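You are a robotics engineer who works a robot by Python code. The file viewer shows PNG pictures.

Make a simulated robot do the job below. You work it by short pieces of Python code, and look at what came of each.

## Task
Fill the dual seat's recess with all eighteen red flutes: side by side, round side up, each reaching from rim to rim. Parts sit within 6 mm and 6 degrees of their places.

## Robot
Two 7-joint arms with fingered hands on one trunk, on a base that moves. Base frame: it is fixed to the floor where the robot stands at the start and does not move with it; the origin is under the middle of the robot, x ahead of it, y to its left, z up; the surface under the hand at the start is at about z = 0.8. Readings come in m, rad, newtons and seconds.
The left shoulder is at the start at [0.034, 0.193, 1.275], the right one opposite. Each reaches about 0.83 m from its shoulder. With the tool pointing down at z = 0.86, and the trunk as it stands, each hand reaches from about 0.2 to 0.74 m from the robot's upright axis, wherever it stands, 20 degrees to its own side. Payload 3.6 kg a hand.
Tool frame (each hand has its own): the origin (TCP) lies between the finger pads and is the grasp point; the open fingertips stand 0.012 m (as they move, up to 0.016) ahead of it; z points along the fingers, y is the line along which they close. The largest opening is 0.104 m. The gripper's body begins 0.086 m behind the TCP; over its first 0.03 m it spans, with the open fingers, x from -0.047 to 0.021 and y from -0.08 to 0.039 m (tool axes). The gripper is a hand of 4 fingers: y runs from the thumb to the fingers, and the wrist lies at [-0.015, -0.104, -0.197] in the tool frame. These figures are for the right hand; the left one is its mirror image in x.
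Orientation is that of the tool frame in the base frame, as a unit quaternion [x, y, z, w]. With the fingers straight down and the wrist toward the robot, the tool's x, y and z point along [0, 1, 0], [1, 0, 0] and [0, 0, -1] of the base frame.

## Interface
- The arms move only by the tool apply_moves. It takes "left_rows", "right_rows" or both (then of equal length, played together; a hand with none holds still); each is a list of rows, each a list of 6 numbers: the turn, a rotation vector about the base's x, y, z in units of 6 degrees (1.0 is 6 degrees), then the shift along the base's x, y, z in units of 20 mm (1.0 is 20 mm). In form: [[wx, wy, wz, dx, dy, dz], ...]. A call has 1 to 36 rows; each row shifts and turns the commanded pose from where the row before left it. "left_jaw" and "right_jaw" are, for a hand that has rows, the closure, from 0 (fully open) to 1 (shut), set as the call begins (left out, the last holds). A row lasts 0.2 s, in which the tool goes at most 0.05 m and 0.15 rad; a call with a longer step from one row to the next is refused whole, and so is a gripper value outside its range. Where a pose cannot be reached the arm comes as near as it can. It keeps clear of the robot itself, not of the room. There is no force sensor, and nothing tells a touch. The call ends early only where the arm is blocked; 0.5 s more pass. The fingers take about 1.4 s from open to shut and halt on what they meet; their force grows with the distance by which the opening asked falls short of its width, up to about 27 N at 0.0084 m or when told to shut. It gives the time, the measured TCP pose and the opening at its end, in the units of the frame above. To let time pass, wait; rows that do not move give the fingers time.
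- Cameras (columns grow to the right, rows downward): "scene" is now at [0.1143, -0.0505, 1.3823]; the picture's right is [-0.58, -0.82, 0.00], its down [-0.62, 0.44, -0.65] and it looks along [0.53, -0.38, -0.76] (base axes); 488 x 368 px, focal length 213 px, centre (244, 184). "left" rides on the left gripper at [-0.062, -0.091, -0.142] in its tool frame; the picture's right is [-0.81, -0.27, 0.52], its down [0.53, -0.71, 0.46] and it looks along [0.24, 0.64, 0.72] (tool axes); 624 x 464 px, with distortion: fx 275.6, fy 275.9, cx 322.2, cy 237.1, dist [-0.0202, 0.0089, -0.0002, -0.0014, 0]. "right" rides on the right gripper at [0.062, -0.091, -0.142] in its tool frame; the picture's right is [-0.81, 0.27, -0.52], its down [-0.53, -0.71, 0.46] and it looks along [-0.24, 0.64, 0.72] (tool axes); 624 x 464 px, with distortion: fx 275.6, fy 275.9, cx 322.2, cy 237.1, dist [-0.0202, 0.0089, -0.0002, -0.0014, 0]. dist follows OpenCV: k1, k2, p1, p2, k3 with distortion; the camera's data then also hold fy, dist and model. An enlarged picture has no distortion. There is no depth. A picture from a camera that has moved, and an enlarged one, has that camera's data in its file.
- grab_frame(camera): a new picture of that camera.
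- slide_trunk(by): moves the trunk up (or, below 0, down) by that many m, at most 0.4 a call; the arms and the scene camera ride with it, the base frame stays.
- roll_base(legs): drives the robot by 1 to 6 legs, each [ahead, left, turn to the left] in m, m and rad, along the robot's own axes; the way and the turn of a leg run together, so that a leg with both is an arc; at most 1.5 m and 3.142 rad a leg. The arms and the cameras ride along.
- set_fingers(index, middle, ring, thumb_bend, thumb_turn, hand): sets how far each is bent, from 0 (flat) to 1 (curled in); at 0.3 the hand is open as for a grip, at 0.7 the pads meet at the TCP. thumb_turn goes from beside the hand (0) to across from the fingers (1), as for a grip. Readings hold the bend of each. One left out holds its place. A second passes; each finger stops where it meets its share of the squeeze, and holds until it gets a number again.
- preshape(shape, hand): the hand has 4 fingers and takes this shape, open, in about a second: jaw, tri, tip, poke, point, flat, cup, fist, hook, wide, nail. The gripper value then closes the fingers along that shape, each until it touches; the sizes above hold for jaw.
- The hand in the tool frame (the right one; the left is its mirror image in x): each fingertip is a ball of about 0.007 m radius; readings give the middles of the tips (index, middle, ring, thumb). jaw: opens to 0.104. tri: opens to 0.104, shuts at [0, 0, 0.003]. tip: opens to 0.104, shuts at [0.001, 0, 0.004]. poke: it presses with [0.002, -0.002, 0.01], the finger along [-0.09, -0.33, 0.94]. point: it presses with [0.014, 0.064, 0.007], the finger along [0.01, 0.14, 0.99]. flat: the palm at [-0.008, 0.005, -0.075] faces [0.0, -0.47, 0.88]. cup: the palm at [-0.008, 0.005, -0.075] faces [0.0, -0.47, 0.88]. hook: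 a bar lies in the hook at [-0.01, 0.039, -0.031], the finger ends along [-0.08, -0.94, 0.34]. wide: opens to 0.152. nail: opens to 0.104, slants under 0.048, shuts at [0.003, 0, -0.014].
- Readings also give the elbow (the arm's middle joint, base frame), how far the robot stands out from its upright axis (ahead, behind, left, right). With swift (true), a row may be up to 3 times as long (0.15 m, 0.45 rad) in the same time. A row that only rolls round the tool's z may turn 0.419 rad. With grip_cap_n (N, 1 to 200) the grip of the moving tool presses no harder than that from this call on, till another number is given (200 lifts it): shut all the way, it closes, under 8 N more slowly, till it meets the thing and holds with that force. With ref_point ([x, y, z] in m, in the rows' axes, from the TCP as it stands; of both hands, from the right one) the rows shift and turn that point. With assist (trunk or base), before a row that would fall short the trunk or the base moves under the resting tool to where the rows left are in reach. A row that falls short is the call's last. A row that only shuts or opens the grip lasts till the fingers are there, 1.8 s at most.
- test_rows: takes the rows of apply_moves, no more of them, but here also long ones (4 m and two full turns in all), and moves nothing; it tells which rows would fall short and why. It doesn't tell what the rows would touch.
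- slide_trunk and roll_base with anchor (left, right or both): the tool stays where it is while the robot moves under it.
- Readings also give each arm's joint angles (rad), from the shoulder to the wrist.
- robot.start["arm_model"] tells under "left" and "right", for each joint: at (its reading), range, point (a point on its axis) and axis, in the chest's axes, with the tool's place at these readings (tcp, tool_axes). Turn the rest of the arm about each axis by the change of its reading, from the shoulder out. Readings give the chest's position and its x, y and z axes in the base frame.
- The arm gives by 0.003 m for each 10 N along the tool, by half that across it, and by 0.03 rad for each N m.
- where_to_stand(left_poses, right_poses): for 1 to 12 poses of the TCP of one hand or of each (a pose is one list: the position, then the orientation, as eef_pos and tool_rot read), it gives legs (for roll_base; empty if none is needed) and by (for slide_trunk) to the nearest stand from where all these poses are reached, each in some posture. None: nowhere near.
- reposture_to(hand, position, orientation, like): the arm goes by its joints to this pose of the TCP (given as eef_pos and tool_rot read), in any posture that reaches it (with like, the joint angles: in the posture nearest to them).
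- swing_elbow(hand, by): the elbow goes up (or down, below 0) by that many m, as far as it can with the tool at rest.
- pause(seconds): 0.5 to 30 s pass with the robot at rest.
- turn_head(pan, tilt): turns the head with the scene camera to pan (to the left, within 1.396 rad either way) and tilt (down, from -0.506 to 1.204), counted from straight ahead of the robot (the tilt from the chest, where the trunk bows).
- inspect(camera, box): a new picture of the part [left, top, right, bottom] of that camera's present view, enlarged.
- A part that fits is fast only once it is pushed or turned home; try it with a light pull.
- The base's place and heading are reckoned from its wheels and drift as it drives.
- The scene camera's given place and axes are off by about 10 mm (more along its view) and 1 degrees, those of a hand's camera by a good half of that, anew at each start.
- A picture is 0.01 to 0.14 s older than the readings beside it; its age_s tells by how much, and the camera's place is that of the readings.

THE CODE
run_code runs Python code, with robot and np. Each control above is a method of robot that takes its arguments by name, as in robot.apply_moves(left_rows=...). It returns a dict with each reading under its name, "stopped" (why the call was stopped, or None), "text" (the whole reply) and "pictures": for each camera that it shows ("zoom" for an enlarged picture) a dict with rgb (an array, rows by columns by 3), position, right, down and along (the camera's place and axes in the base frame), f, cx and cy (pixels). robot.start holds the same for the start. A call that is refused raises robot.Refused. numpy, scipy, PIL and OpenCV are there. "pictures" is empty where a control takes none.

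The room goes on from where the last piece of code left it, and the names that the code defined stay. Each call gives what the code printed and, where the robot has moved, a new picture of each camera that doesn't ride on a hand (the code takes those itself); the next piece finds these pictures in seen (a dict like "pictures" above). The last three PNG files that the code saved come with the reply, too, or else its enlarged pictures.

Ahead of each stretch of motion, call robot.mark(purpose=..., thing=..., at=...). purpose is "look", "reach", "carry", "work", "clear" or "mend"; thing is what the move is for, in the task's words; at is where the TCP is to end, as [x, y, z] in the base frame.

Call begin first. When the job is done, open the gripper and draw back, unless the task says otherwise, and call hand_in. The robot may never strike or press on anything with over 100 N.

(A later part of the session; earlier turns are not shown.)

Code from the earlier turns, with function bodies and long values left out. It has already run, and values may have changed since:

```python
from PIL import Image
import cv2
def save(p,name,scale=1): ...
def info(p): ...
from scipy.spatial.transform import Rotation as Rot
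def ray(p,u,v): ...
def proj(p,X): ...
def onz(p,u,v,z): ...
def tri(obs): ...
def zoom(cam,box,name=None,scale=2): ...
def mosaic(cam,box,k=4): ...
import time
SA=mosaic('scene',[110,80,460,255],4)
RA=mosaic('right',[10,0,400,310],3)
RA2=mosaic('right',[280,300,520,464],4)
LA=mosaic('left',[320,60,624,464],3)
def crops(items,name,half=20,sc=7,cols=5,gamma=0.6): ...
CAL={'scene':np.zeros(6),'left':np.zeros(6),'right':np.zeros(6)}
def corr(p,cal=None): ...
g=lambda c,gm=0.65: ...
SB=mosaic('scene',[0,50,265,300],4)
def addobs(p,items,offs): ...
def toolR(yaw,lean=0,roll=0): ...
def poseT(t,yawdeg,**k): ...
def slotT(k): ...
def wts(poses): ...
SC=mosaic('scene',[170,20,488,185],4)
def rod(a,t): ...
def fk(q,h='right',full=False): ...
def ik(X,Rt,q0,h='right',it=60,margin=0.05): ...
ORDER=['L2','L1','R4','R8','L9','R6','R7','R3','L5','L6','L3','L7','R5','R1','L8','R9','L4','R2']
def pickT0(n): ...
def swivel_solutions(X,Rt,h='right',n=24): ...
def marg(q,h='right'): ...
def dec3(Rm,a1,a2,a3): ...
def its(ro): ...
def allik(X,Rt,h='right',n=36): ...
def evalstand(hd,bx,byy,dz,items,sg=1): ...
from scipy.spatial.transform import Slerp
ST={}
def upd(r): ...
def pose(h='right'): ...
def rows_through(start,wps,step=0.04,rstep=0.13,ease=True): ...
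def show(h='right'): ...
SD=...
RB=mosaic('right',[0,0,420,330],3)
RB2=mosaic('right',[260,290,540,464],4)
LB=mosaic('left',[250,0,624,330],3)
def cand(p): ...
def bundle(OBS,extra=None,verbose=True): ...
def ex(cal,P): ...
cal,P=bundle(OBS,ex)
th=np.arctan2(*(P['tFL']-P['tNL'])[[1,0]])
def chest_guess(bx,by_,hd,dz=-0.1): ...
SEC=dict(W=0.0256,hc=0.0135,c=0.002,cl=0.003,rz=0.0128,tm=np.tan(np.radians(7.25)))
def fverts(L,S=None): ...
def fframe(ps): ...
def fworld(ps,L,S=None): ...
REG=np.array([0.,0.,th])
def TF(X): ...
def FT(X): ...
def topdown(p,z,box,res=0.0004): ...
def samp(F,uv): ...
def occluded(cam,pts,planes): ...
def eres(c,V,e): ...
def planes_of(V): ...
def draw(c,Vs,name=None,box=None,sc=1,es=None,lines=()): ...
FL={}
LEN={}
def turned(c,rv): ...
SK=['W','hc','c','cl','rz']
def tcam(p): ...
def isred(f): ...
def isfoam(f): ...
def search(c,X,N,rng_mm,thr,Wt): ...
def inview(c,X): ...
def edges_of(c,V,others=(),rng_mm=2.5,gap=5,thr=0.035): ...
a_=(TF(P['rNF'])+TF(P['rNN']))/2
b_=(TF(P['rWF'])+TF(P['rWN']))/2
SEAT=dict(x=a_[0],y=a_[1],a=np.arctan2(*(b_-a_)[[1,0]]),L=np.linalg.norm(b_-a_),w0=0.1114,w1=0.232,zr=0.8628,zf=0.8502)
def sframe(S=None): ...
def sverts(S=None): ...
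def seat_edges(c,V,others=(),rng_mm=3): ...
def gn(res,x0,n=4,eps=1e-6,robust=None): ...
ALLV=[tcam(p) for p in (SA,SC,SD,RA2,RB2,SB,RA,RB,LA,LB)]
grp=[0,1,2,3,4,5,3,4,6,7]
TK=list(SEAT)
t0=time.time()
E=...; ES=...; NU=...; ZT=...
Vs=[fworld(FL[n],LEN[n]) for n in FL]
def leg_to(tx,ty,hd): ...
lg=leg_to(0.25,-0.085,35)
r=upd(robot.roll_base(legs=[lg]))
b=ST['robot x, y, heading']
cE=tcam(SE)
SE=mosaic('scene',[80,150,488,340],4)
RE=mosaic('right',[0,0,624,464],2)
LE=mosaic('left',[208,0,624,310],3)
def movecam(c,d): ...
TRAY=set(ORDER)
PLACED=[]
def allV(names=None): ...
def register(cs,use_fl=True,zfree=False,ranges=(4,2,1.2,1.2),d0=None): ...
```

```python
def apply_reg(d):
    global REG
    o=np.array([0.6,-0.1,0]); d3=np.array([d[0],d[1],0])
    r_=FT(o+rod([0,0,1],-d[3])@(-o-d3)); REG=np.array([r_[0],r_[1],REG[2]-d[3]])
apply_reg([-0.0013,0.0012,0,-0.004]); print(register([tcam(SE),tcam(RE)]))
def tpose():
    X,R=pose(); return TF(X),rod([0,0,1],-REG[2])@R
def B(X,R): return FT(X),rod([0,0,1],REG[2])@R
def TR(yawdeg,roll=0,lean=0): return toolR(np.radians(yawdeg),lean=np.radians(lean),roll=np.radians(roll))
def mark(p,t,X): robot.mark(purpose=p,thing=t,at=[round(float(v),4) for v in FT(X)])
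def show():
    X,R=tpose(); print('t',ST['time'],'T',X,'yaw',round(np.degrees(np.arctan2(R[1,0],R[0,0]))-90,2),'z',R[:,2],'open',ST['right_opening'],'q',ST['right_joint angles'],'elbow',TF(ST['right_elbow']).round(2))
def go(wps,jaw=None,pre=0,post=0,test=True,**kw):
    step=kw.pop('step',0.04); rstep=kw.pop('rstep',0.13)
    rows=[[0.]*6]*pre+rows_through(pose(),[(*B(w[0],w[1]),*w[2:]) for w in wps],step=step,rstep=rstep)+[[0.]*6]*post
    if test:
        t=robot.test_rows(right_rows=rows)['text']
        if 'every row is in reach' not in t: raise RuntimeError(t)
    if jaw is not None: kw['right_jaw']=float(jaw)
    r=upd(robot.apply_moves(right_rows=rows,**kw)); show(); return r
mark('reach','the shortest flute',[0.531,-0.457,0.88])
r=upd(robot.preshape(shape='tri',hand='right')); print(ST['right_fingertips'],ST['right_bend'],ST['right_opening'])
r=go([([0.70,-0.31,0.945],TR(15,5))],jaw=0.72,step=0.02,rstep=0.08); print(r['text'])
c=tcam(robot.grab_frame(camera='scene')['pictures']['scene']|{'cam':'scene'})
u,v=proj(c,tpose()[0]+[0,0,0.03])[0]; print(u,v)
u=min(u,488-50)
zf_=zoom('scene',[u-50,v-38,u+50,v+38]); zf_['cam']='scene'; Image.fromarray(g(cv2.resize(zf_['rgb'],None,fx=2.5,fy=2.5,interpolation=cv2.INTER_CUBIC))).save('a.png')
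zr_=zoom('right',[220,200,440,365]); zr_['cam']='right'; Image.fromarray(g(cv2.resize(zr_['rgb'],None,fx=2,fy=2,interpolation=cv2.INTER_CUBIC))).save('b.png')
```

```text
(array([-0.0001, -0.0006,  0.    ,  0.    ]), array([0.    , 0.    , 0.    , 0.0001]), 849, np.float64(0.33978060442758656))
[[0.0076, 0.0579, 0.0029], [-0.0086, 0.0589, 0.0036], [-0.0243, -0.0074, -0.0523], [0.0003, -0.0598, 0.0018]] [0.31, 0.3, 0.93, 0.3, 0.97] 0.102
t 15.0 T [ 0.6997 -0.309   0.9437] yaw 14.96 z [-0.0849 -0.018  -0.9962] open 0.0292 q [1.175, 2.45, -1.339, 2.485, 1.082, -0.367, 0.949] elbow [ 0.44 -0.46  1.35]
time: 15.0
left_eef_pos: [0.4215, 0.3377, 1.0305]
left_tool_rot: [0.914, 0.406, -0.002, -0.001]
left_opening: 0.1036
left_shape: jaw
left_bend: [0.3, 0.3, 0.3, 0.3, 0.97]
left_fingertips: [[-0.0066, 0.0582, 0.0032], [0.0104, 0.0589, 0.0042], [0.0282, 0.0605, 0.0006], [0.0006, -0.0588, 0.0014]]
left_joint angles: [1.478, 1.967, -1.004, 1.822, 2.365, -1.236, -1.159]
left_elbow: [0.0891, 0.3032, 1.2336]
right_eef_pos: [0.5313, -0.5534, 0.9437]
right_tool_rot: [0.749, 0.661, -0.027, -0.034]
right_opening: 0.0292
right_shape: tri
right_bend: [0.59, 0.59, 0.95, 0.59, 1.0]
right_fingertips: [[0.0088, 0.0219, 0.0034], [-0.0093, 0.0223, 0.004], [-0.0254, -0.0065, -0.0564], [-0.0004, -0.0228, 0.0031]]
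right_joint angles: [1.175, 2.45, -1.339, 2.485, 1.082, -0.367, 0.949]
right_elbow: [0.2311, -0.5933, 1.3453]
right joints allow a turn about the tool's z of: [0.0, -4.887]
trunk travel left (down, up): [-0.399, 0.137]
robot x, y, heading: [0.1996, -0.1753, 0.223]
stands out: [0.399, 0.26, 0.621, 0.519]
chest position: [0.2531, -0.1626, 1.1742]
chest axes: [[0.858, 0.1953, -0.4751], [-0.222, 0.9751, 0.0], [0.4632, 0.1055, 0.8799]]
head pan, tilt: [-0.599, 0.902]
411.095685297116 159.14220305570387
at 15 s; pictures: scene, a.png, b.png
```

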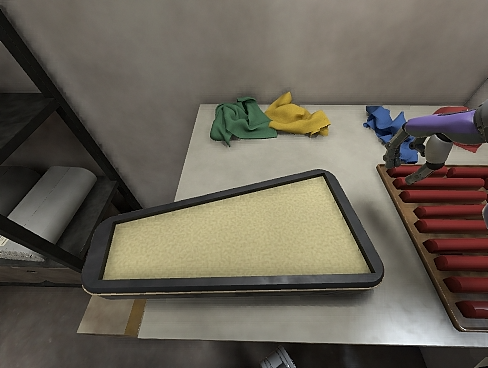

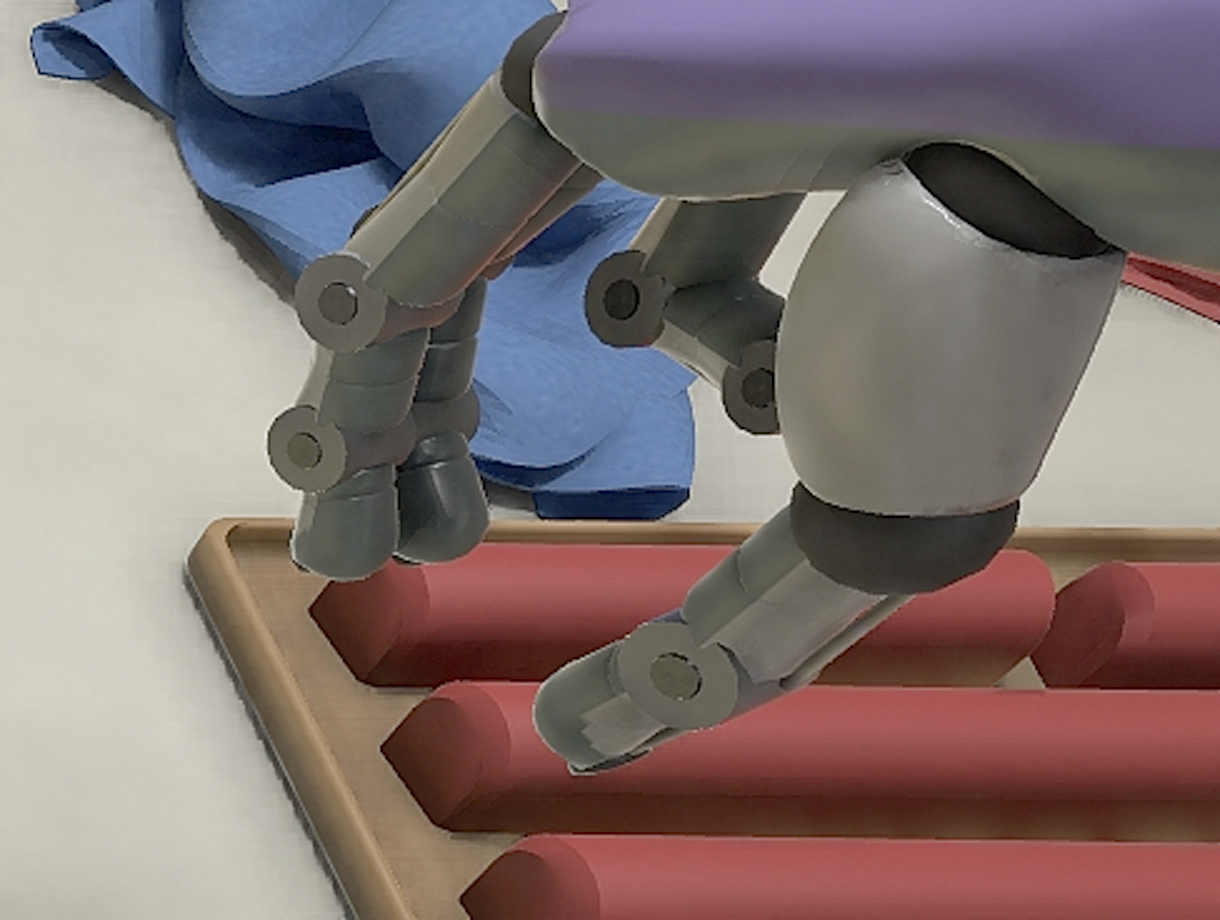

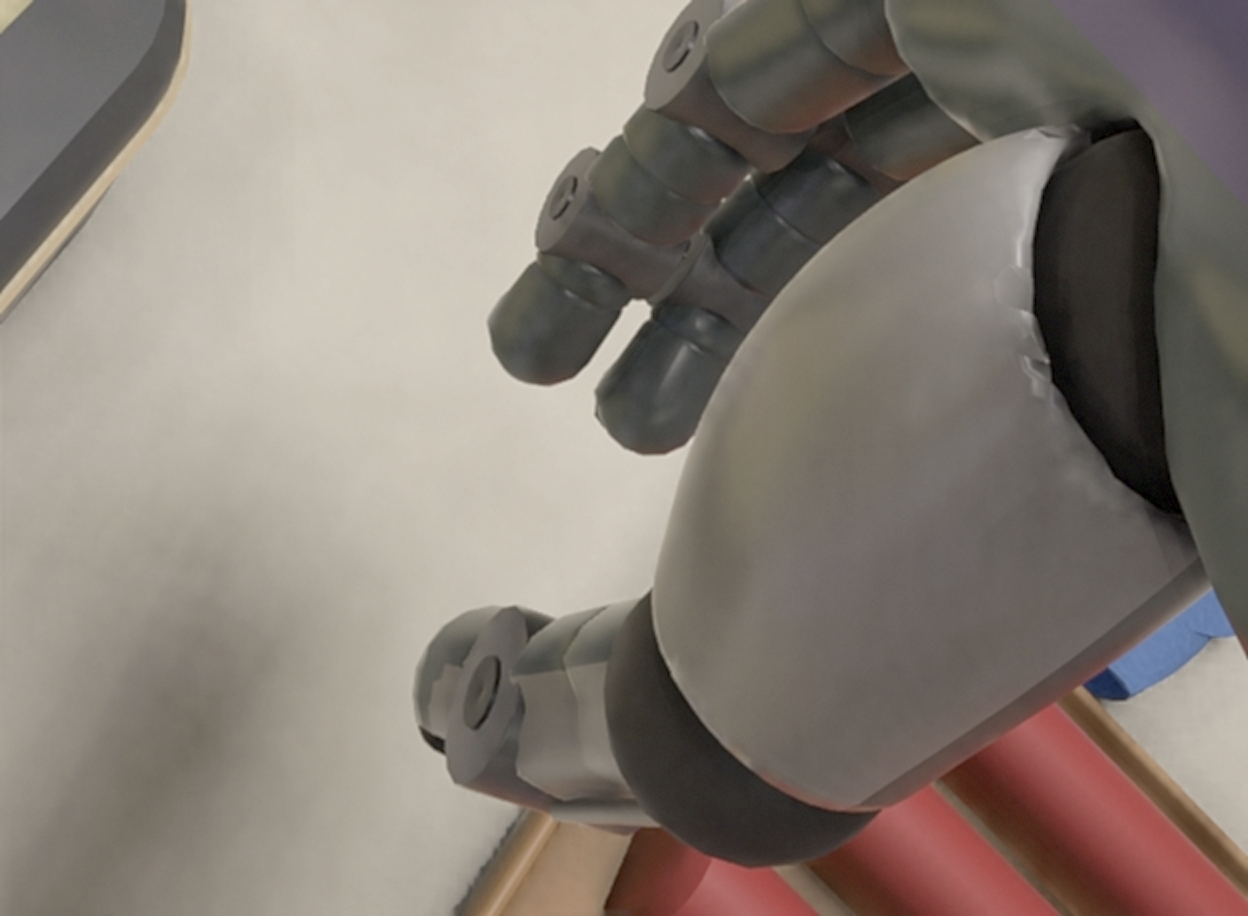

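```python
cs_,cr_=tcam(zf_),tcam(zr_); X,R=tpose()
for n,a,b in (('idx DIP',(303,451),(562,197)),('idx PIP',(339,303),(680,43)),('thumb IP',(677,677),(482,691)),('idx tip',(345,530),(545,328)),('mid tip',(440,515),(650,402))):
    Y,e=tri([(cs_,a[0]/2.5,a[1]/2.5),(cr_,b[0]/2,b[1]/2)]); print(n,R.T@(Y-X),e)
tips=np.array(ST['right_fingertips'])@R.T+X
def circ(c,Y,r):
    d=Y-c['position']; d/=np.linalg.norm(d); a=np.cross(d,[0,0,1]); a/=np.linalg.norm(a); b=np.cross(d,a); t=np.linspace(0,2*np.pi,40)[:,None]
    return Y+r*(np.cos(t)*a+np.sin(t)*b)
draw(cs_,[],'a.png',sc=2.5,lines=[circ(cs_,t,0.007) for t in tips]);draw(cr_,[],'b.png',sc=2,lines=[circ(cr_,t,0.007) for t in tips]);
```

```text
idx DIP [ 0.0143  0.0309 -0.0077] [np.float64(0.00015720081584066014), np.float64(0.00015720081584071475)]
idx PIP [ 0.0165  0.0373 -0.0334] [np.float64(0.000237295765371915), np.float64(0.00023729576537196033)]
thumb IP [ 0.0054 -0.0327 -0.0147] [np.float64(0.000713165911334707), np.float64(0.0007131659113348824)]
idx tip [0.0055 0.0229 0.0052] [np.float64(0.0008005445814370326), np.float64(0.0008005445814371716)]
mid tip [-0.0118  0.0221  0.0053] [np.float64(0.0008355428385491105), np.float64(0.0008355428385489985)]
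at 15 s; pictures: a.png, b.png
```

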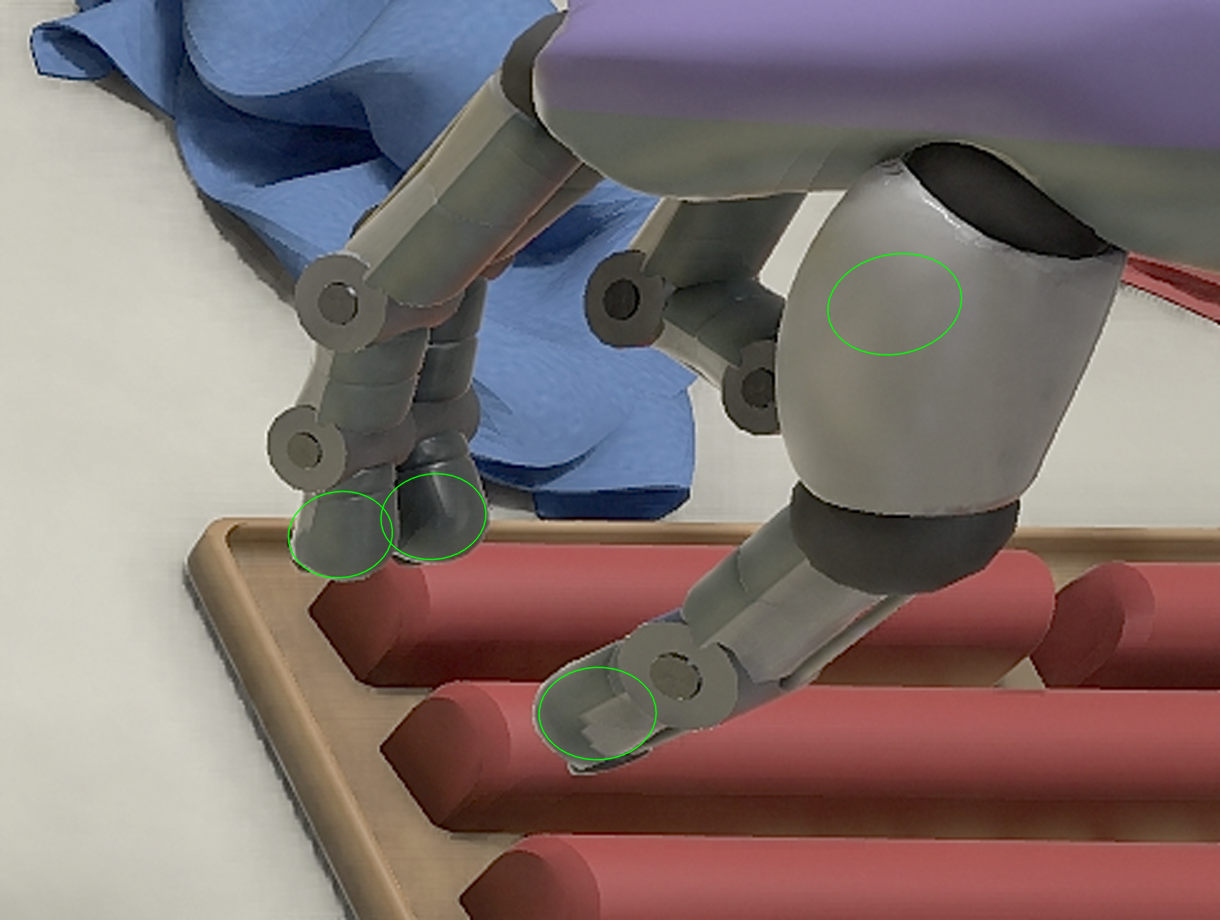

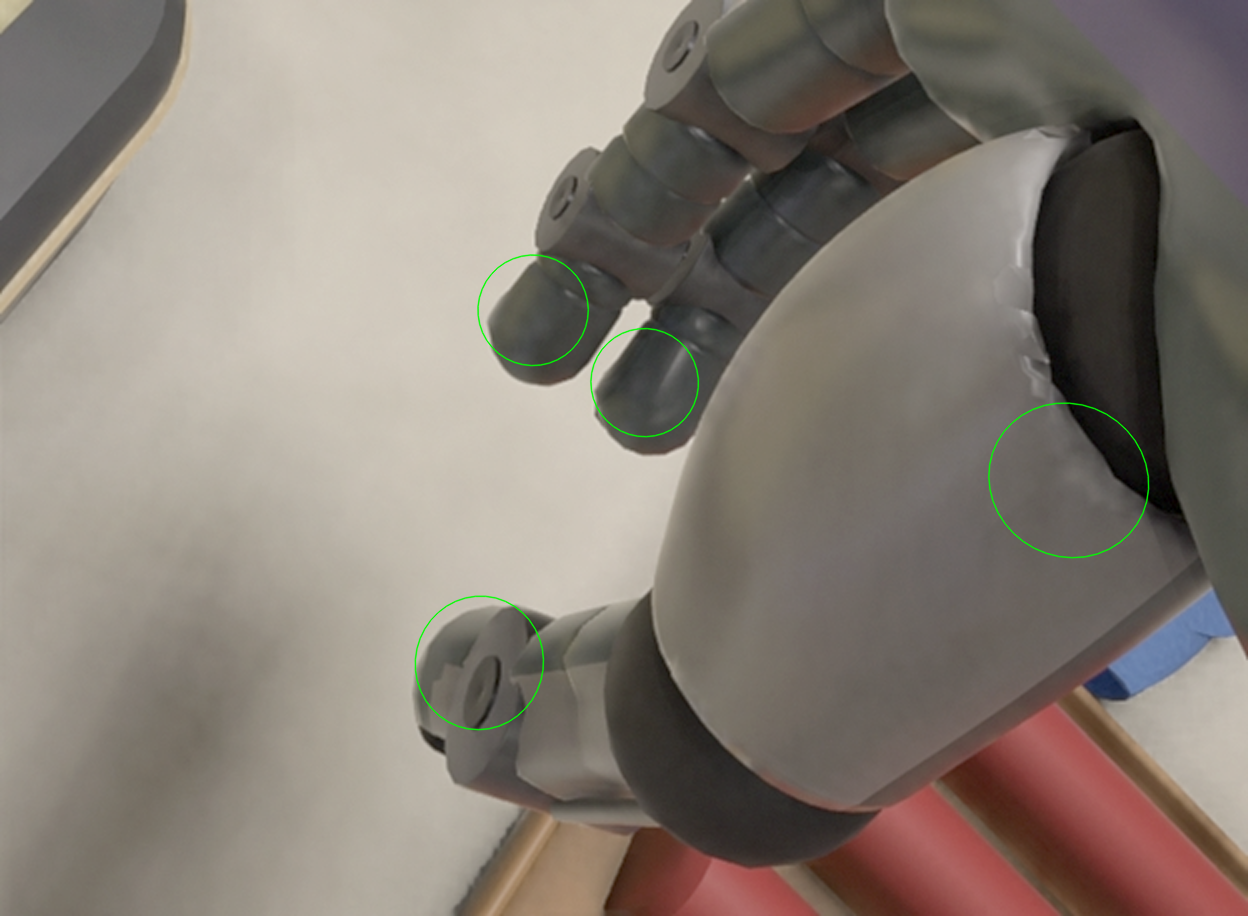

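```python
def grip_pose(n,dz=0.0094,roll=-2,dv=0.,du=0.):
    ps=FL[n]; yaw=np.degrees(ps[3]); yaw=(yaw+90)%180-90
    R=TR(yaw,roll); X=np.array([ps[0],ps[1],ps[2]+0.0149+dz-0.0035])-R@[du,dv,0.0035]
    return X,R
X,R=grip_pose('L2'); print(X)
r=go([(X+[0.02,0.02,0.07],R),(X+[0,0,0.035],R)],jaw=1-0.0262/0.104)
print(ST['right_fingertips'])
RF=mosaic('right',[0,0,624,464],2); cF=tcam(RF)
print(register([cF],zfree=True),register([cF]))
X_,R_=tpose(); tips=np.array(ST['right_fingertips'])@R_.T+X_
draw(cF,list(allV().values()),'a.png',lines=[sverts()[[0,1,2,3,0]]]+[circ(cF,t,0.007) for t in tips]);
```

```text
[ 0.5308 -0.4571  0.8296]
Traceback (most recent call last):
  File "code30", line 7, in <module>
    r=go([(X+[0.02,0.02,0.07],R),(X+[0,0,0.035],R)],jaw=1-0.0262/0.104)
  File "code28", line 19, in go
    if 'every row is in reach' not in t: raise RuntimeError(t)
                                         ^^^^^^^^^^^^^^^^^^^^^
RuntimeError: right hand would fall short: row 2, 3, 4, 5, 6, 7 (row 2: joint 4 at its end (1 is at the shoulder); short by 0.021 m and 0.035 rad; another posture of the arm reaches the last pose; with assist the robot looks for a place from which the rows are in reach)
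right fingertips at the last pose, as now bent (base frame): [[0.343, -0.627, 0.862], [0.336, -0.644, 0.862], [0.301, -0.647, 0.921], [0.299, -0.619, 0.862]]
at 15 s; pictures: scene
```

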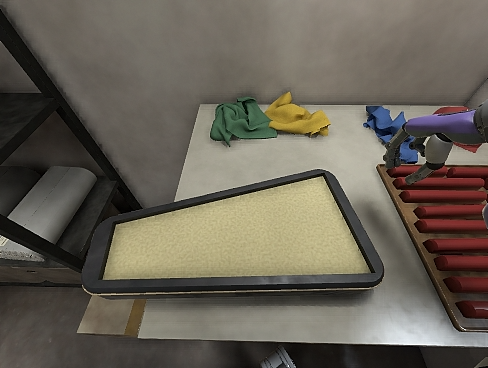

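```python
from scipy.interpolate import CubicSpline
def spline_wps(wps,step=0.04,rstep=0.13,start=None):
    """smooth curve through the waypoints (table frame), cut into rows with eased ends"""
    X0,R0_=start or tpose(); Xs=np.array([X0]+[w[0] for w in wps],float); Rs=[R0_]+[w[1] for w in wps]
    seg=[max(np.linalg.norm(Xs[i+1]-Xs[i])/step,Rot.from_matrix(Rs[i+1]@Rs[i].T).magnitude()/rstep,0.2) for i in range(len(wps))]
    s=np.r_[0,np.cumsum(seg)]
    from scipy.interpolate import PchipInterpolator
    cx=PchipInterpolator(s,Xs); sl=Slerp(s,Rot.from_matrix(np.array(Rs)))
    t=np.linspace(0,s[-1],400); P_=cx(t); Q_=sl(t)
    dl=np.maximum(np.linalg.norm(np.diff(P_,axis=0),axis=1)/step,(Q_[1:]*Q_[:-1].inv()).magnitude()/rstep); cum=np.r_[0,np.cumsum(dl)]
    n=max(1,int(np.ceil(cum[-1]))); fr=np.r_[0.5,np.ones(n-1),0.5] if n>=3 else np.ones(n)
    tt=np.minimum(np.interp(np.cumsum(fr)/fr.sum()*cum[-1],cum,t),s[-1])
    return [(cx(a),sl(a).as_matrix(),0.049) for a in tt]
def mkrows(wps,start=None): return rows_through(start or pose(),[(*B(w[0],w[1]),*w[2:]) for w in wps],rstep=0.149,ease=False)
def check(wps):
    t=robot.test_rows(right_rows=mkrows(wps))['text']; return t.split('\nright fingertips')[0]
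def run(wps,jaw=None,pre=0,post=0,test=True,**kw):
    rows=[[0.]*6]*pre+mkrows(wps)+[[0.]*6]*post
    if test:
        t=robot.test_rows(right_rows=rows)['text']
        if 'every row is in reach' not in t: raise RuntimeError(t)
    if jaw is not None: kw['right_jaw']=float(jaw)
    r=upd(robot.apply_moves(right_rows=rows,**kw)); show(); return r
X,R=grip_pose('L2')
w=spline_wps([([0.66,-0.41,0.90],TR(6,0)),(X+[0,0,0.035],R)]); print(len(w),check(w))
r=run(w,jaw=1-0.0260/0.104)
print(ST['right_fingertips'])
RF=mosaic('right',[0,0,624,464],2); cF=tcam(RF)
print(register([cF],zfree=True),register([cF]))
X_,R_=tpose(); tips=np.array(ST['right_fingertips'])@R_.T+X_
draw(cF,list(allV().values()),'a.png',lines=[sverts()[[0,1,2,3,0]]]+[circ(cF,t,0.007) for t in tips]);
```

```text
8 every row is in reach
t 18.1 T [ 0.5399 -0.456   0.8663] yaw 0.09 z [ 0.0304 -0.0156 -0.9994] open 0.0257 q [1.18, 2.559, -2.342, 2.34, -1.477, -0.52, 3.002] elbow [ 0.39 -0.45  1.34]
[[0.0102, 0.0198, 0.0034], [-0.0092, 0.0193, 0.0035], [-0.0245, -0.0067, -0.055], [0.0001, -0.0212, 0.0024]]
(array([-0.    , -0.0006, -0.002 , -0.0004]), array([0.0001, 0.0001, 0.0001, 0.0002]), 455, np.float64(0.3549541262134591)) (array([-0.0003, -0.0003, -0.    , -0.0014]), array([0.0001, 0.0001, 0.    , 0.0003]), 317, np.float64(0.514014849511652))
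at 18 s; pictures: scene, a.png
```

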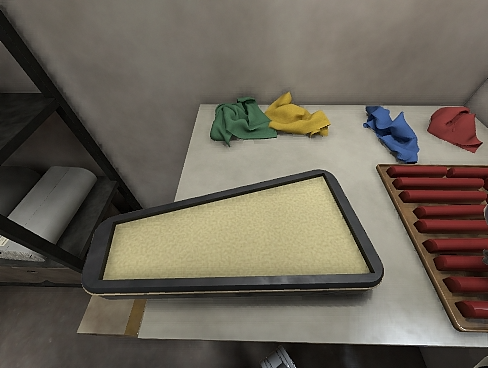

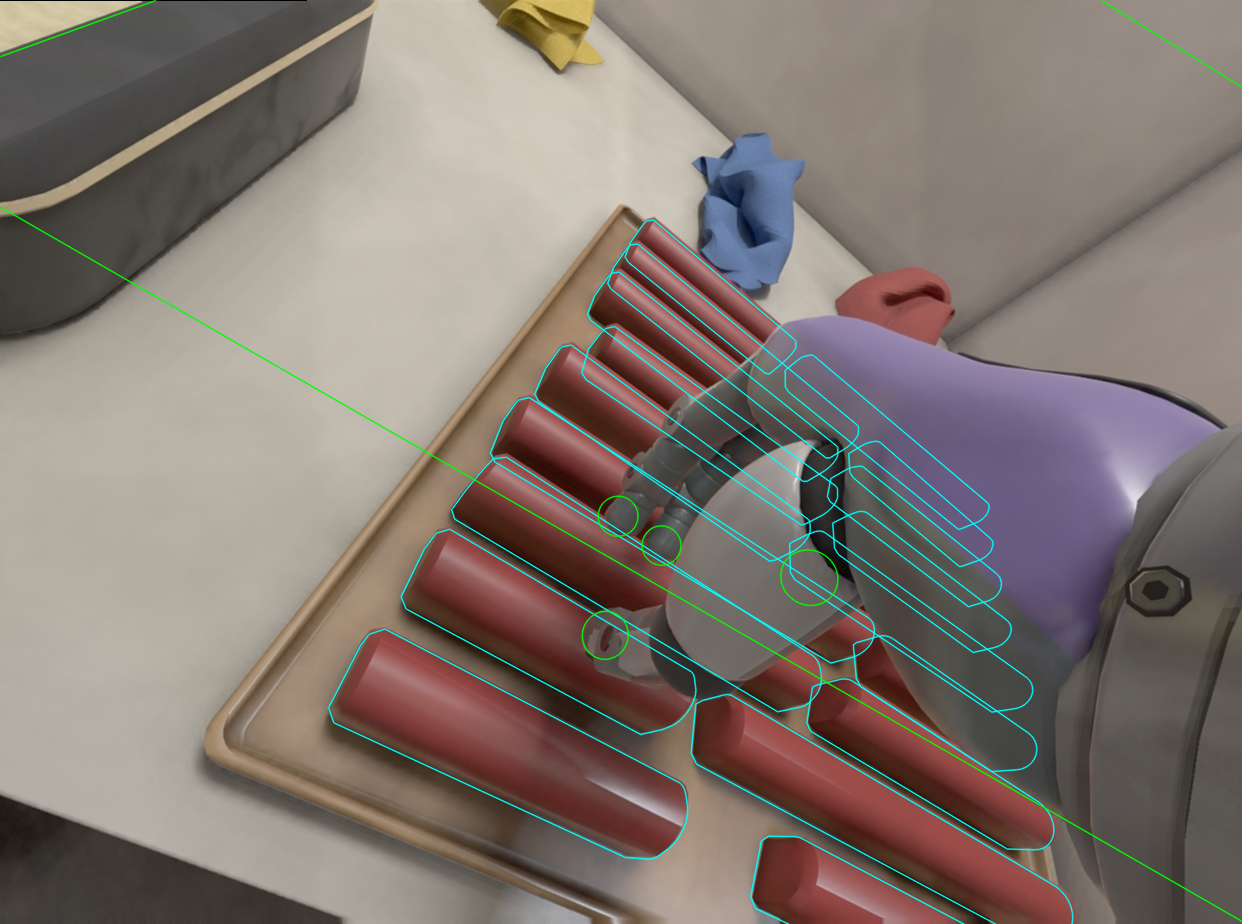

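```python
def chestT():
    cp=TF(ST['chest position']); A=np.array(ST['chest axes']).T; U,_,Vt=np.linalg.svd(A); return cp,rod([0,0,1],-REG[2])@(U@Vt)
def fkT(q):
    cp,cR=chestT(); x,R,pts,_=fk(q,full=True); return cp+cR@x,cR@R,cp+pts@cR.T
def ikT(X,R,n=72):
    cp,cR=chestT(); s,d=allik(cR.T@(X-cp),cR.T@R,n=n); return [(q,cp+cR@e) for q,e in s],d
print(fkT(np.array(ST['right_joint angles']))[0],tpose()[0])
def fam(X,R,n=48):
    s,d=ikT(X,R,n); print('d',round(d,3))
    for q,e in sorted(s,key=lambda a:(a[0][5]>0,a[1][2])):
        if q[2]<0.5: print('   ',np.round(q,2),'m',round(marg(q).min(),2),'elbow',np.round(e,2))
X,R=grip_pose('L2'); fam(X,R)
def slot_pose(k,off=0.):
    o,d,n=sframe(); c=o+d*(SEAT['L']*(k+.5)/18+off); return np.array([c[0],c[1],SEAT['zf'],SEAT['a']])
sp=slot_pose(0,0.02); fam(sp[:3]+[0,0,0.024],TR(np.degrees(sp[3]),-2))
```

```text
[ 0.5393 -0.4554  0.8657] [ 0.5399 -0.456   0.8663]
d 0.308
    [-0.91  1.92 -1.13  2.27 -1.08 -1.76 -2.97] m 0.03 elbow [ 0.66 -0.4   1.17]
    [ 1.38  2.55 -2.46  2.27 -1.47 -0.47  2.91] m 0.02 elbow [ 0.36 -0.47  1.31]
    [ 1.09  2.28 -2.46  2.27 -1.39 -0.83  2.99] m 0.01 elbow [ 0.46 -0.47  1.31]
    [ 1.29  2.46 -2.47  2.27 -1.44 -0.59  2.94] m 0.07 elbow [ 0.39 -0.48  1.31]
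    [ 1.19  2.37 -2.47  2.27 -1.42 -0.71  2.96] m 0.04 elbow [ 0.42 -0.48  1.31]
    [-0.91  1.92 -1.13  2.27  2.06  1.76  0.17] m 0.24 elbow [ 0.66 -0.4   1.17]
    [-0.58  1.89 -1.38  2.27  2.    1.65  0.12] m 0.25 elbow [ 0.65 -0.41  1.19]
    [-0.21  1.88 -1.67  2.27  1.96  1.53  0.07] m 0.25 elbow [ 0.63 -0.43  1.22]
    [ 0.14  1.91 -1.93  2.27  1.91  1.42  0.02] m 0.25 elbow [ 0.61 -0.44  1.24]
    [ 0.43  1.96 -2.14  2.27  1.87  1.3  -0.02] m 0.25 elbow [ 0.58 -0.45  1.26]
    [ 0.65  2.03 -2.28  2.27  1.84  1.19 -0.05] m 0.25 elbow [ 0.55 -0.46  1.28]
    [ 0.83  2.11 -2.37  2.27  1.81  1.07 -0.09] m 0.2 elbow [ 0.52 -0.47  1.29]
    [ 0.97  2.19 -2.42  2.27  1.78  0.95 -0.12] m 0.14 elbow [ 0.49 -0.47  1.3 ]
    [ 1.38  2.55 -2.46  2.27  1.67  0.47 -0.23] m 0.02 elbow [ 0.36 -0.47  1.31]
    [ 1.09  2.28 -2.46  2.27  1.75  0.83 -0.15] m 0.11 elbow [ 0.46 -0.47  1.31]
    [ 1.29  2.46 -2.47  2.27  1.7   0.59 -0.2 ] m 0.1 elbow [ 0.39 -0.48  1.31]
    [ 1.19  2.37 -2.47  2.27  1.72  0.71 -0.18] m 0.1 elbow [ 0.42 -0.48  1.31]
d 0.539
    [ 2.01 -0.2  -1.86  1.12  1.78 -1.97 -2.94] m 0.04 elbow [0.61 0.05 1.14]
    [ 2.08 -0.23 -1.95  1.12  1.88 -1.9  -2.96] m 0.04 elbow [0.61 0.05 1.16]
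    [ 2.14 -0.25 -2.05  1.12  1.98 -1.83 -2.99] m 0.01 elbow [0.6  0.05 1.18]
    [ 2.01 -0.2  -1.86  1.12 -1.37  1.97  0.2 ] m 0.04 elbow [0.61 0.05 1.14]
    [ 2.08 -0.23 -1.95  1.12 -1.26  1.9   0.18] m 0.11 elbow [0.61 0.05 1.16]
    [ 2.14 -0.25 -2.05  1.12 -1.16  1.83  0.15] m 0.15 elbow [0.6  0.05 1.18]
    [ 2.2  -0.29 -2.15  1.12 -1.06  1.77  0.12] m 0.11 elbow [0.59 0.06 1.19]
    [ 2.26 -0.33 -2.24  1.12 -0.96  1.71  0.08] m 0.08 elbow [0.58 0.06 1.2 ]
    [ 2.31 -0.37 -2.34  1.12 -0.85  1.65  0.04] m 0.03 elbow [0.57 0.07 1.22]
at 18 s; pictures: none, as the robot has not moved
```

```python
t=robot.test_rows(right_rows=[[0.]*6]); print(t.keys(),t['text'])
Xb,Rb=pose(); print(np.array(ST['right_fingertips'])@Rb.T+Xb)
# stored views: (picture, stand index)
REGS=[np.array([0.,0.,th]),REG.copy()]
STORE=[(p,0,gi) for p,gi in zip((SA,SC,SD,RA2,RB2,SB,RA,RB,LA,LB),grp)]+[(SE,1,8),(RE,1,9),(LE,1,10),(RF,1,11)]
for p,_,_ in STORE: p['tray']=set(TRAY); p['placed']={}
def tcam2(p,reg,cal):
    c=corr(p,{p['cam']:cal}); Rz=rod([0,0,1],-reg[2])
    c.update(position=Rz@(c['position']-[reg[0],reg[1],0]),right=Rz@c['right'],down=Rz@c['down'],along=Rz@c['along']); return c
FL0={n:FL[n].copy() for n in FL}; NUS={}
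TIPOBS=[]   # (picture, base-frame point, pixel, sd in px)
Xb2=np.array([0.5313,-0.5534,0.9437]); Rb2=Rot.from_quat([0.749,0.661,-0.027,-0.034]).as_matrix()
def joint_fit(ranges=(2,1.2,1.2)):
    global ZT
    cams=['scene','left','right']; G=sorted({gi for _,_,gi in STORE})
    for rg_ in ranges:
        Vs={n:fworld(FL0[n],LEN[n]) for n in FL0}; PL={n:planes_of(Vs[n]) for n in Vs}; E=[]
        for vi,(p,si,gi) in enumerate(STORE):
            tcam(p); c=tcam2(p,REGS[si],CAL[p['cam']]+NUS.get(gi,np.zeros(6)))
            e=seat_edges(c,sverts(),[planes_of(V) for V in p['placed'].values()],rg_)
            if e: E.append((vi,-1,e))
            for fi,n in enumerate(ORDER):
                if n in p['tray']:
                    e=edges_of(c,Vs[n],[PL[m] for m in p['tray'] if m!=n and abs(FL0[m][0]-FL0[n][0])<0.1],rg_,gap=7)
                    if e: E.append((vi,fi,e))
        nG=len(G); nR=len(REGS)-1
        x0=np.r_[[SEC[k] for k in SK],ZT,[SEAT[k] for k in TK],np.ravel([[FL0[n][0],FL0[n][1],FL0[n][3],LEN[n]] for n in ORDER]),np.ravel([CAL[c] for c in cams]),np.ravel(REGS[1:]),np.ravel([NUS.get(gi,np.zeros(6)) for gi in G])]
        def unp(x):
            S=dict(SEC); S.update(zip(SK,x[:5]))
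            return S,x[5],dict(zip(TK,x[6:14])),x[14:86].reshape(-1,4),dict(zip(cams,x[86:104].reshape(3,6))),[REGS[0]]+list(x[104:104+3*nR].reshape(-1,3)),dict(zip(G,x[104+3*nR:].reshape(-1,6)))
        def res(x):
            S,z,T_,f,cal,regs,nu=unp(x); V=[fworld([a[0],a[1],z,a[2]],a[3],S) for a in f]+[sverts(T_)]
            C=[tcam2(p,regs[si],cal[p['cam']]+nu[gi]) for p,si,gi in STORE]
            out=[eres(C[vi],V[fi],e) for vi,fi,e in E]; k=4.
            out+=[k*(nu[gi]/np.array([.0007]*3+[.0003]*3)) for gi in G]
            out+=[k*cal[c]/np.array([.012]*3+[.006,.006,.012])/(1 if c=='scene' else .55) for c in cams]
            out+=[k*(proj(corr(p,cal),Y)[0]-uv)/sd for p,Y,uv,sd in TIPOBS]+[(x-x0)/0.05]
            return np.concatenate(out)
        m=sum(len(e['I']) for _,_,e in E)
        x,sd,r_=gn(res,x0,n=1,robust=m)
        S,ZT,T_,f,cal,regs,nu=unp(x); SEC.update(S); SEAT.update(T_); CAL.update(cal); REGS[:]=regs; NUS.update(nu)
        for a,n in zip(f,ORDER): FL0[n]=np.array([a[0],a[1],ZT,a[2]]); LEN[n]=a[3]
    print(m,np.median(abs(r_[:m])),{k:round(float(SEC[k])*1000,2) for k in SK},ZT,{k:round(float(v),4) for k,v in SEAT.items()})
    for i,c in enumerate(cams): print(c,CAL[c],4*sd[86+6*i:92+6*i])
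    print('nu',{gi:np.round(nu[gi]*1000,1).tolist() for gi in G})
    print('play',[round(1000*float(SEAT['w0']+(SEAT['w1']-SEAT['w0'])*(k+.5)/18-LEN[n]),1) for k,n in enumerate(ORDER)])
    for p,Y,uv,sd in TIPOBS: print('tip',proj(corr(p),Y)[0]-uv)
tp=np.array([[0.0088,0.0219,0.0034],[-0.0093,0.0223,0.004],[-0.0004,-0.0228,0.0031]])@Rb2.T+Xb2
for Y,a,b in zip(tp,[(345,532),(440,517),(592,716)],[(546,327),(650,400),(481,674)]):
    TIPOBS.append((zf_,Y,np.array(a)/2.5,2.5)); TIPOBS.append((zr_,Y,np.array(b)/2,4))
t0=time.time(); joint_fit(); print(time.time()-t0)
```

```text
dict_keys(['stopped', 'text', 'every row is in reach', 'right fingertips at the last pose, as now bent (base frame)', 'pictures']) every row is in reach
right fingertips at the last pose, as now bent (base frame): [[0.35, -0.628, 0.862], [0.344, -0.644, 0.862], [0.311, -0.648, 0.92], [0.309, -0.621, 0.862]]
[[ 0.3502 -0.6274  0.8633]
 [ 0.3424 -0.6452  0.8635]
 [ 0.3113 -0.6482  0.9214]
 [ 0.3083 -0.6214  0.8633]]
8351 0.13989623751928015 {'W': 25.16, 'hc': 15.61, 'c': 2.67, 'cl': 2.86, 'rz': 12.39} 0.8070446654782997 {'x': 0.5682, 'y': 0.2421, 'a': -1.3996, 'L': 0.4692, 'w0': 0.1115, 'w1': 0.2316, 'zr': 0.8643, 'zf': 0.8515}
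scene [-0.0024 -0.012  -0.0056 -0.0078  0.0032  0.0209] [0.0007 0.0009 0.0008 0.0006 0.0005 0.0007]
left [-0.0064  0.005  -0.0009  0.0018  0.0006 -0.0047] [0.0014 0.0018 0.0009 0.001  0.0009 0.0012]
right [-0.0019  0.0017 -0.009   0.0034 -0.0013 -0.0006] [0.001  0.0011 0.0008 0.0005 0.0005 0.0008]
nu {0: [-0.1, 0.0, 0.0, 0.0, -0.0, 0.1], 1: [0.2, 0.3, 0.0, 0.1, -0.1, 0.0], 2: [0.0, -0.0, -0.1, -0.1, 0.0, -0.1], 3: [0.1, -0.1, 0.7, -0.2, 0.1, -0.3], 4: [-0.2, 0.3, -0.6, 0.3, -0.1, 0.2], 5: [0.0, -0.2, -0.0, -0.1, -0.0, 0.0], 6: [-0.2, -0.1, -0.1, -0.0, 0.1, 0.0], 7: [0.1, -0.1, 0.2, 0.0, -0.0, -0.0], 8: [0.0, 0.1, -0.1, 0.1, -0.0, -0.0], 9: [0.4, 0.4, -0.0, 0.3, -0.2, 0.1], 10: [0.1, 0.2, -0.1, 0.1, -0.0, -0.0], 11: [-0.5, -0.7, -0.2, -0.4, 0.3, -0.0]}
play [1.6, 1.7, 1.6, 1.8, 1.8, 1.4, 1.9, 1.7, 1.6, 1.5, 1.7, 2.0, 1.9, 1.8, 1.6, 3.7, 1.6, 1.9]
tip [-1.8698  1.672 ]
tip [-3.3472 -3.4854]
tip [-2.6077  0.448 ]
tip [ 0.5687 -3.8321]
tip [ 2.3597 -0.1871]
tip [2.7853 0.9636]
12.892681121826172
at 18 s; pictures: scene
```

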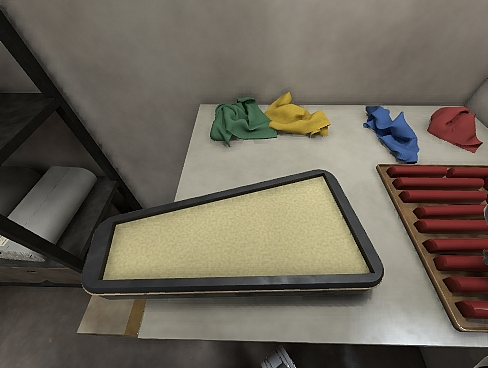

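```python
REG=REGS[1].copy()
for n in FL: FL[n]=FL0[n].copy()
def fit_flutes(cs,names,ranges=(2.5,1.5,1.0),pool=None,dof=(0,1,3),prior=(0.003,0.003,0.001,0.05,0.1,0.05),verbose=True,commit=True):
    """fit each named flute's place to the cameras cs"""
    pool=pool if pool is not None else list(FL); out={}; dof=list(dof)
    PL={n:planes_of(fworld(FL[n],LEN[n])) for n in pool}
    for n in names:
        ps=np.r_[FL[n],0,0][:6]; p0=ps.copy(); ok=False
        oth=[PL[m] for m in pool if m!=n and np.linalg.norm(FL[m][:2]-FL[n][:2])<0.25]
        for rg_ in ranges:
            V=fworld(ps,LEN[n]); E=[(c,edges_of(c,V,oth,rg_)) for c in cs]; E=[(c,e) for c,e in E if e]
            m=sum(len(e['I']) for _,e in E)
            if m<8: break
            def full(x): q=ps.copy(); q[dof]=x; return q
            res=lambda x:np.concatenate([eres(c,fworld(full(x),LEN[n]),e) for c,e in E]+[(x-p0[dof])/np.array(prior)[dof]])
            x,sd,r_=gn(res,ps[dof],n=2,robust=m); ps=full(x); ok=True
        if ok:
            out[n]=ps
            if verbose: print(n,'shift mm',np.round((ps-p0)[:3]*1000,1),'deg',np.round(np.degrees(ps-p0)[3:],2),'sd',np.round(sd*1000,1),'n',m,'res',round(float(np.median(abs(r_[:m]))),2))
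            if commit: FL[n]=ps[:4].copy() if max(dof)<4 else ps.copy()
        elif verbose: print(n,'not seen')
    return out
fit_flutes([tcam(RF)],['L1','L2','L3'])
def grip_pose(n,dz=0.0055,roll=-2,dv=0.,du=0.):
    """dz: height of the tip middles over the centre of the round top"""
    ps=FL[n]; yaw=np.degrees(ps[3]); yaw=(yaw+90)%180-90
    R=TR(yaw,roll); X=np.array([ps[0],ps[1],ps[2]+0.0154+dz])-R@[du,dv-0.0007,0.003]
    return X,R
X,R=grip_pose('L2'); print(X,tpose()[0])
w=[(X+[0,0,0.025],R,0.015),(X+[0,0,0.012],R,0.013)]; print(check(w))
r=run(w)
```

```text
L1 shift mm [ 0.6 -0.3  0. ] deg [-0.06  0.    0.  ] sd [0.  0.1 1.1] n 83 res 0.28
L2 shift mm [ 0.7 -0.3  0. ] deg [-0.06  0.    0.  ] sd [0.  0.1 1.5] n 63 res 0.2
L3 shift mm [ 0.8 -0.3  0. ] deg [-0.07  0.    0.  ] sd [0.1 0.1 0.9] n 74 res 0.32
[ 0.5314 -0.4549  0.831 ] [ 0.5386 -0.4561  0.8663]
every row is in reach
t 18.9 T [ 0.5329 -0.4542  0.8418] yaw 0.06 z [ 0.0383  0.0032 -0.9993] open 0.0257 q [1.22, 2.463, -2.435, 2.297, -1.459, -0.616, 2.972] elbow [ 0.4  -0.47  1.32]
at 19 s; pictures: scene
```

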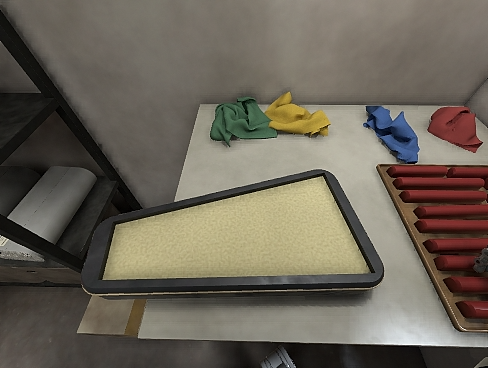

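```python
def handview(box=(150,170,430,380),name='a.png',names=None,show_=True,sc=2):
    p=zoom('right',box); p['cam']='right'; c=tcam(p)
    if show_:
        X_,R_=tpose(); tips=np.array(ST['right_fingertips'])[[0,1,3]]@R_.T+X_
        draw(c,list(allV(names).values()),name,sc=sc,lines=[circ(c,t,0.007) for t in tips])
    return p,c
p,c=handview(show_=False); fit_flutes([c],['L2'])
X,R=grip_pose('L2'); print(X)
r=run([(X+[0,0,0.006],R),(X,R)],post=0)
print(ST['right_fingertips'])
p,c=handview(names=['L1','L2','L3']); fit_flutes([c],['L1','L2','L3'],commit=False)
```

```text
L2 shift mm [-1.  -0.5  0. ] deg [-0.04  0.    0.  ] sd [0.1 0.1 1.6] n 62 res 0.28
[ 0.5304 -0.4554  0.831 ]
t 19.8 T [ 0.529  -0.4556  0.8332] yaw -0.36 z [ 0.0344  0.0008 -0.9994] open 0.0259 q [1.194, 2.386, -2.464, 2.283, -1.412, -0.698, 2.953] elbow [ 0.42 -0.48  1.31]
[[0.0102, 0.0198, 0.0034], [-0.0089, 0.0192, 0.0038], [-0.0245, -0.0067, -0.055], [0.0001, -0.0212, 0.0024]]
L1 shift mm [-1.7  1.   0. ] deg [-1.01  0.    0.  ] sd [0.2 0.2 5. ] n 18 res 0.55
L2 shift mm [-0.6  1.1  0. ] deg [0.1 0.  0. ] sd [0.1 0.2 3.2] n 46 res 0.15
L3 shift mm [-0.2  0.8  0. ] deg [-0.41  0.    0.  ] sd [0.3 0.1 5.1] n 39 res 0.37
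at 20 s; pictures: scene, a.png
```

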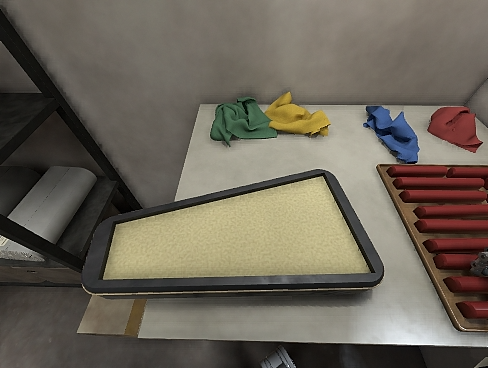

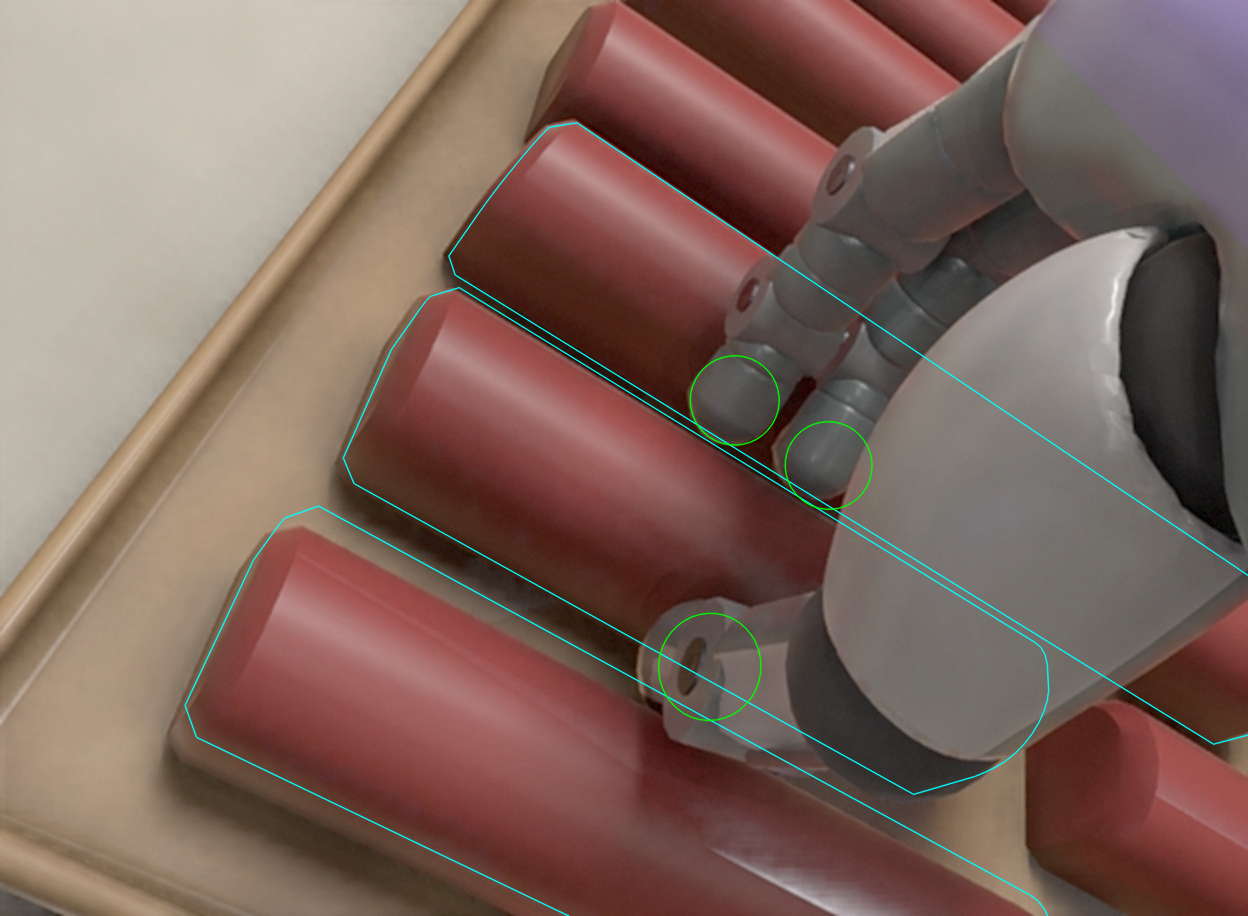

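```python
o=fit_flutes([c],['L2'],dof=(0,1,2,3),prior=(.003,.003,.003,.05,.1,.05),commit=False)['L2']
X_,R_=tpose(); tips=np.array(ST['right_fingertips'])[[0,1,3]]@R_.T+X_; print('tips rel. to round centre',(tips-o[:3]-[0,0,0.0154])*1000)
```

```text
L2 shift mm [-0.7  1.2  0.1] deg [0.11 0.   0.  ] sd [0.3 0.2 0.5 3.1] n 47 res 0.12
tips rel. to round centre [[ 19.8444   8.6785   7.9529]
 [ 19.1389 -10.417    7.5124]
 [-21.2282  -1.1639   7.5318]]
at 20 s; pictures: none, as the robot has not moved
```

```python
X_,R_=tpose()
r=run([(X_+[0.0003,0.001,-0.002],R_)])
r=upd(robot.apply_moves(right_rows=[[0.]*6],right_jaw=1.0,grip_cap_n=9)); show(); print(ST['right_fingertips'],ST['right_bend'])
p,c=handview(name='a.png',names=['L2']); o1=fit_flutes([c],['L2'],dof=(0,1,2,3),prior=(.003,.003,.003,.05,.1,.05))['L2']
def to_hand(ps):
    X_,R_=tpose(); o,Rf=fframe(np.r_[ps,0,0][:6]); return R_.T@(o-X_),R_.T@Rf
def from_hand(H,XR=None):
    X_,R_=XR or tpose(); o=X_+R_@H[0]; Rf=R_@H[1]
    a=Rot.from_matrix(Rf).as_euler('ZXY'); return np.r_[o,a[0]+np.pi/2,a[1],a[2]]
H=to_hand(o1); print(H[0],from_hand(H),o1)
mark('carry','the shortest flute',slot_pose(0)[:3]+[0,0,0.024])
X_,R_=tpose()
r=run([(X_+[0,0,0.008],R_),(X_+[0.002,0,0.025],R_),(X_+[0.008,0,0.045],R_)]); print(ST['right_fingertips'])
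FL['L2']=from_hand(H); TRAY.discard('L2')
p,c=handview(name='b.png',names=['L2']); o2=fit_flutes([c],['L2'],pool=['L2'],dof=range(6),prior=(.002,.002,.002,.05,.1,.05))['L2']; print(to_hand(o2)[0])
```

```text
t 20.3 T [ 0.5296 -0.4538  0.8315] yaw -0.52 z [ 0.0393 -0.0026 -0.9992] open 0.0258 q [1.201, 2.382, -2.471, 2.285, -1.403, -0.703, 2.941] elbow [ 0.42 -0.47  1.31]
t 21.4 T [ 0.5299 -0.4532  0.8306] yaw -0.36 z [ 0.03    0.0014 -0.9995] open 0.0188 q [1.199, 2.379, -2.468, 2.285, -1.401, -0.698, 2.943] elbow [ 0.42 -0.48  1.31]
[[0.0084, 0.016, 0.0033], [-0.0079, 0.0166, 0.0042], [-0.025, -0.0072, -0.0597], [0.0001, -0.0177, 0.0029]] [0.63, 0.63, 0.98, 0.63, 1.0]
L2 shift mm [-1.1  0.8  0.1] deg [0.09 0.   0.  ] sd [0.2 0.2 0.3 2.8] n 51 res 0.16
[-0.0015 -0.0019  0.0234] [ 0.5287 -0.4546  0.8071 -0.0003  0.      0.    ] [ 0.5287 -0.4546  0.8071 -0.0003  0.      0.    ]
Traceback (most recent call last):
  File "code37", line 14, in <module>
    r=run([(X_+[0,0,0.008],R_),(X_+[0.002,0,0.025],R_),(X_+[0.008,0,0.045],R_)]); print(ST['right_fingertips'])
  File "code31", line 22, in run
    if 'every row is in reach' not in t: raise RuntimeError(t)
                                         ^^^^^^^^^^^^^^^^^^^^^
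RuntimeError: right hand would fall short: row 3 (row 3: joint 2, 7 at its end (1 is at the shoulder); short by 0.01 m and 0.0 rad; another posture of the arm reaches the last pose; with assist the robot looks for a place from which the rows are in reach)
right fingertips at the last pose, as now bent (base frame): [[0.346, -0.625, 0.871], [0.34, -0.641, 0.871], [0.31, -0.647, 0.934], [0.312, -0.621, 0.871]]
at 21 s; pictures: scene, a.png
```

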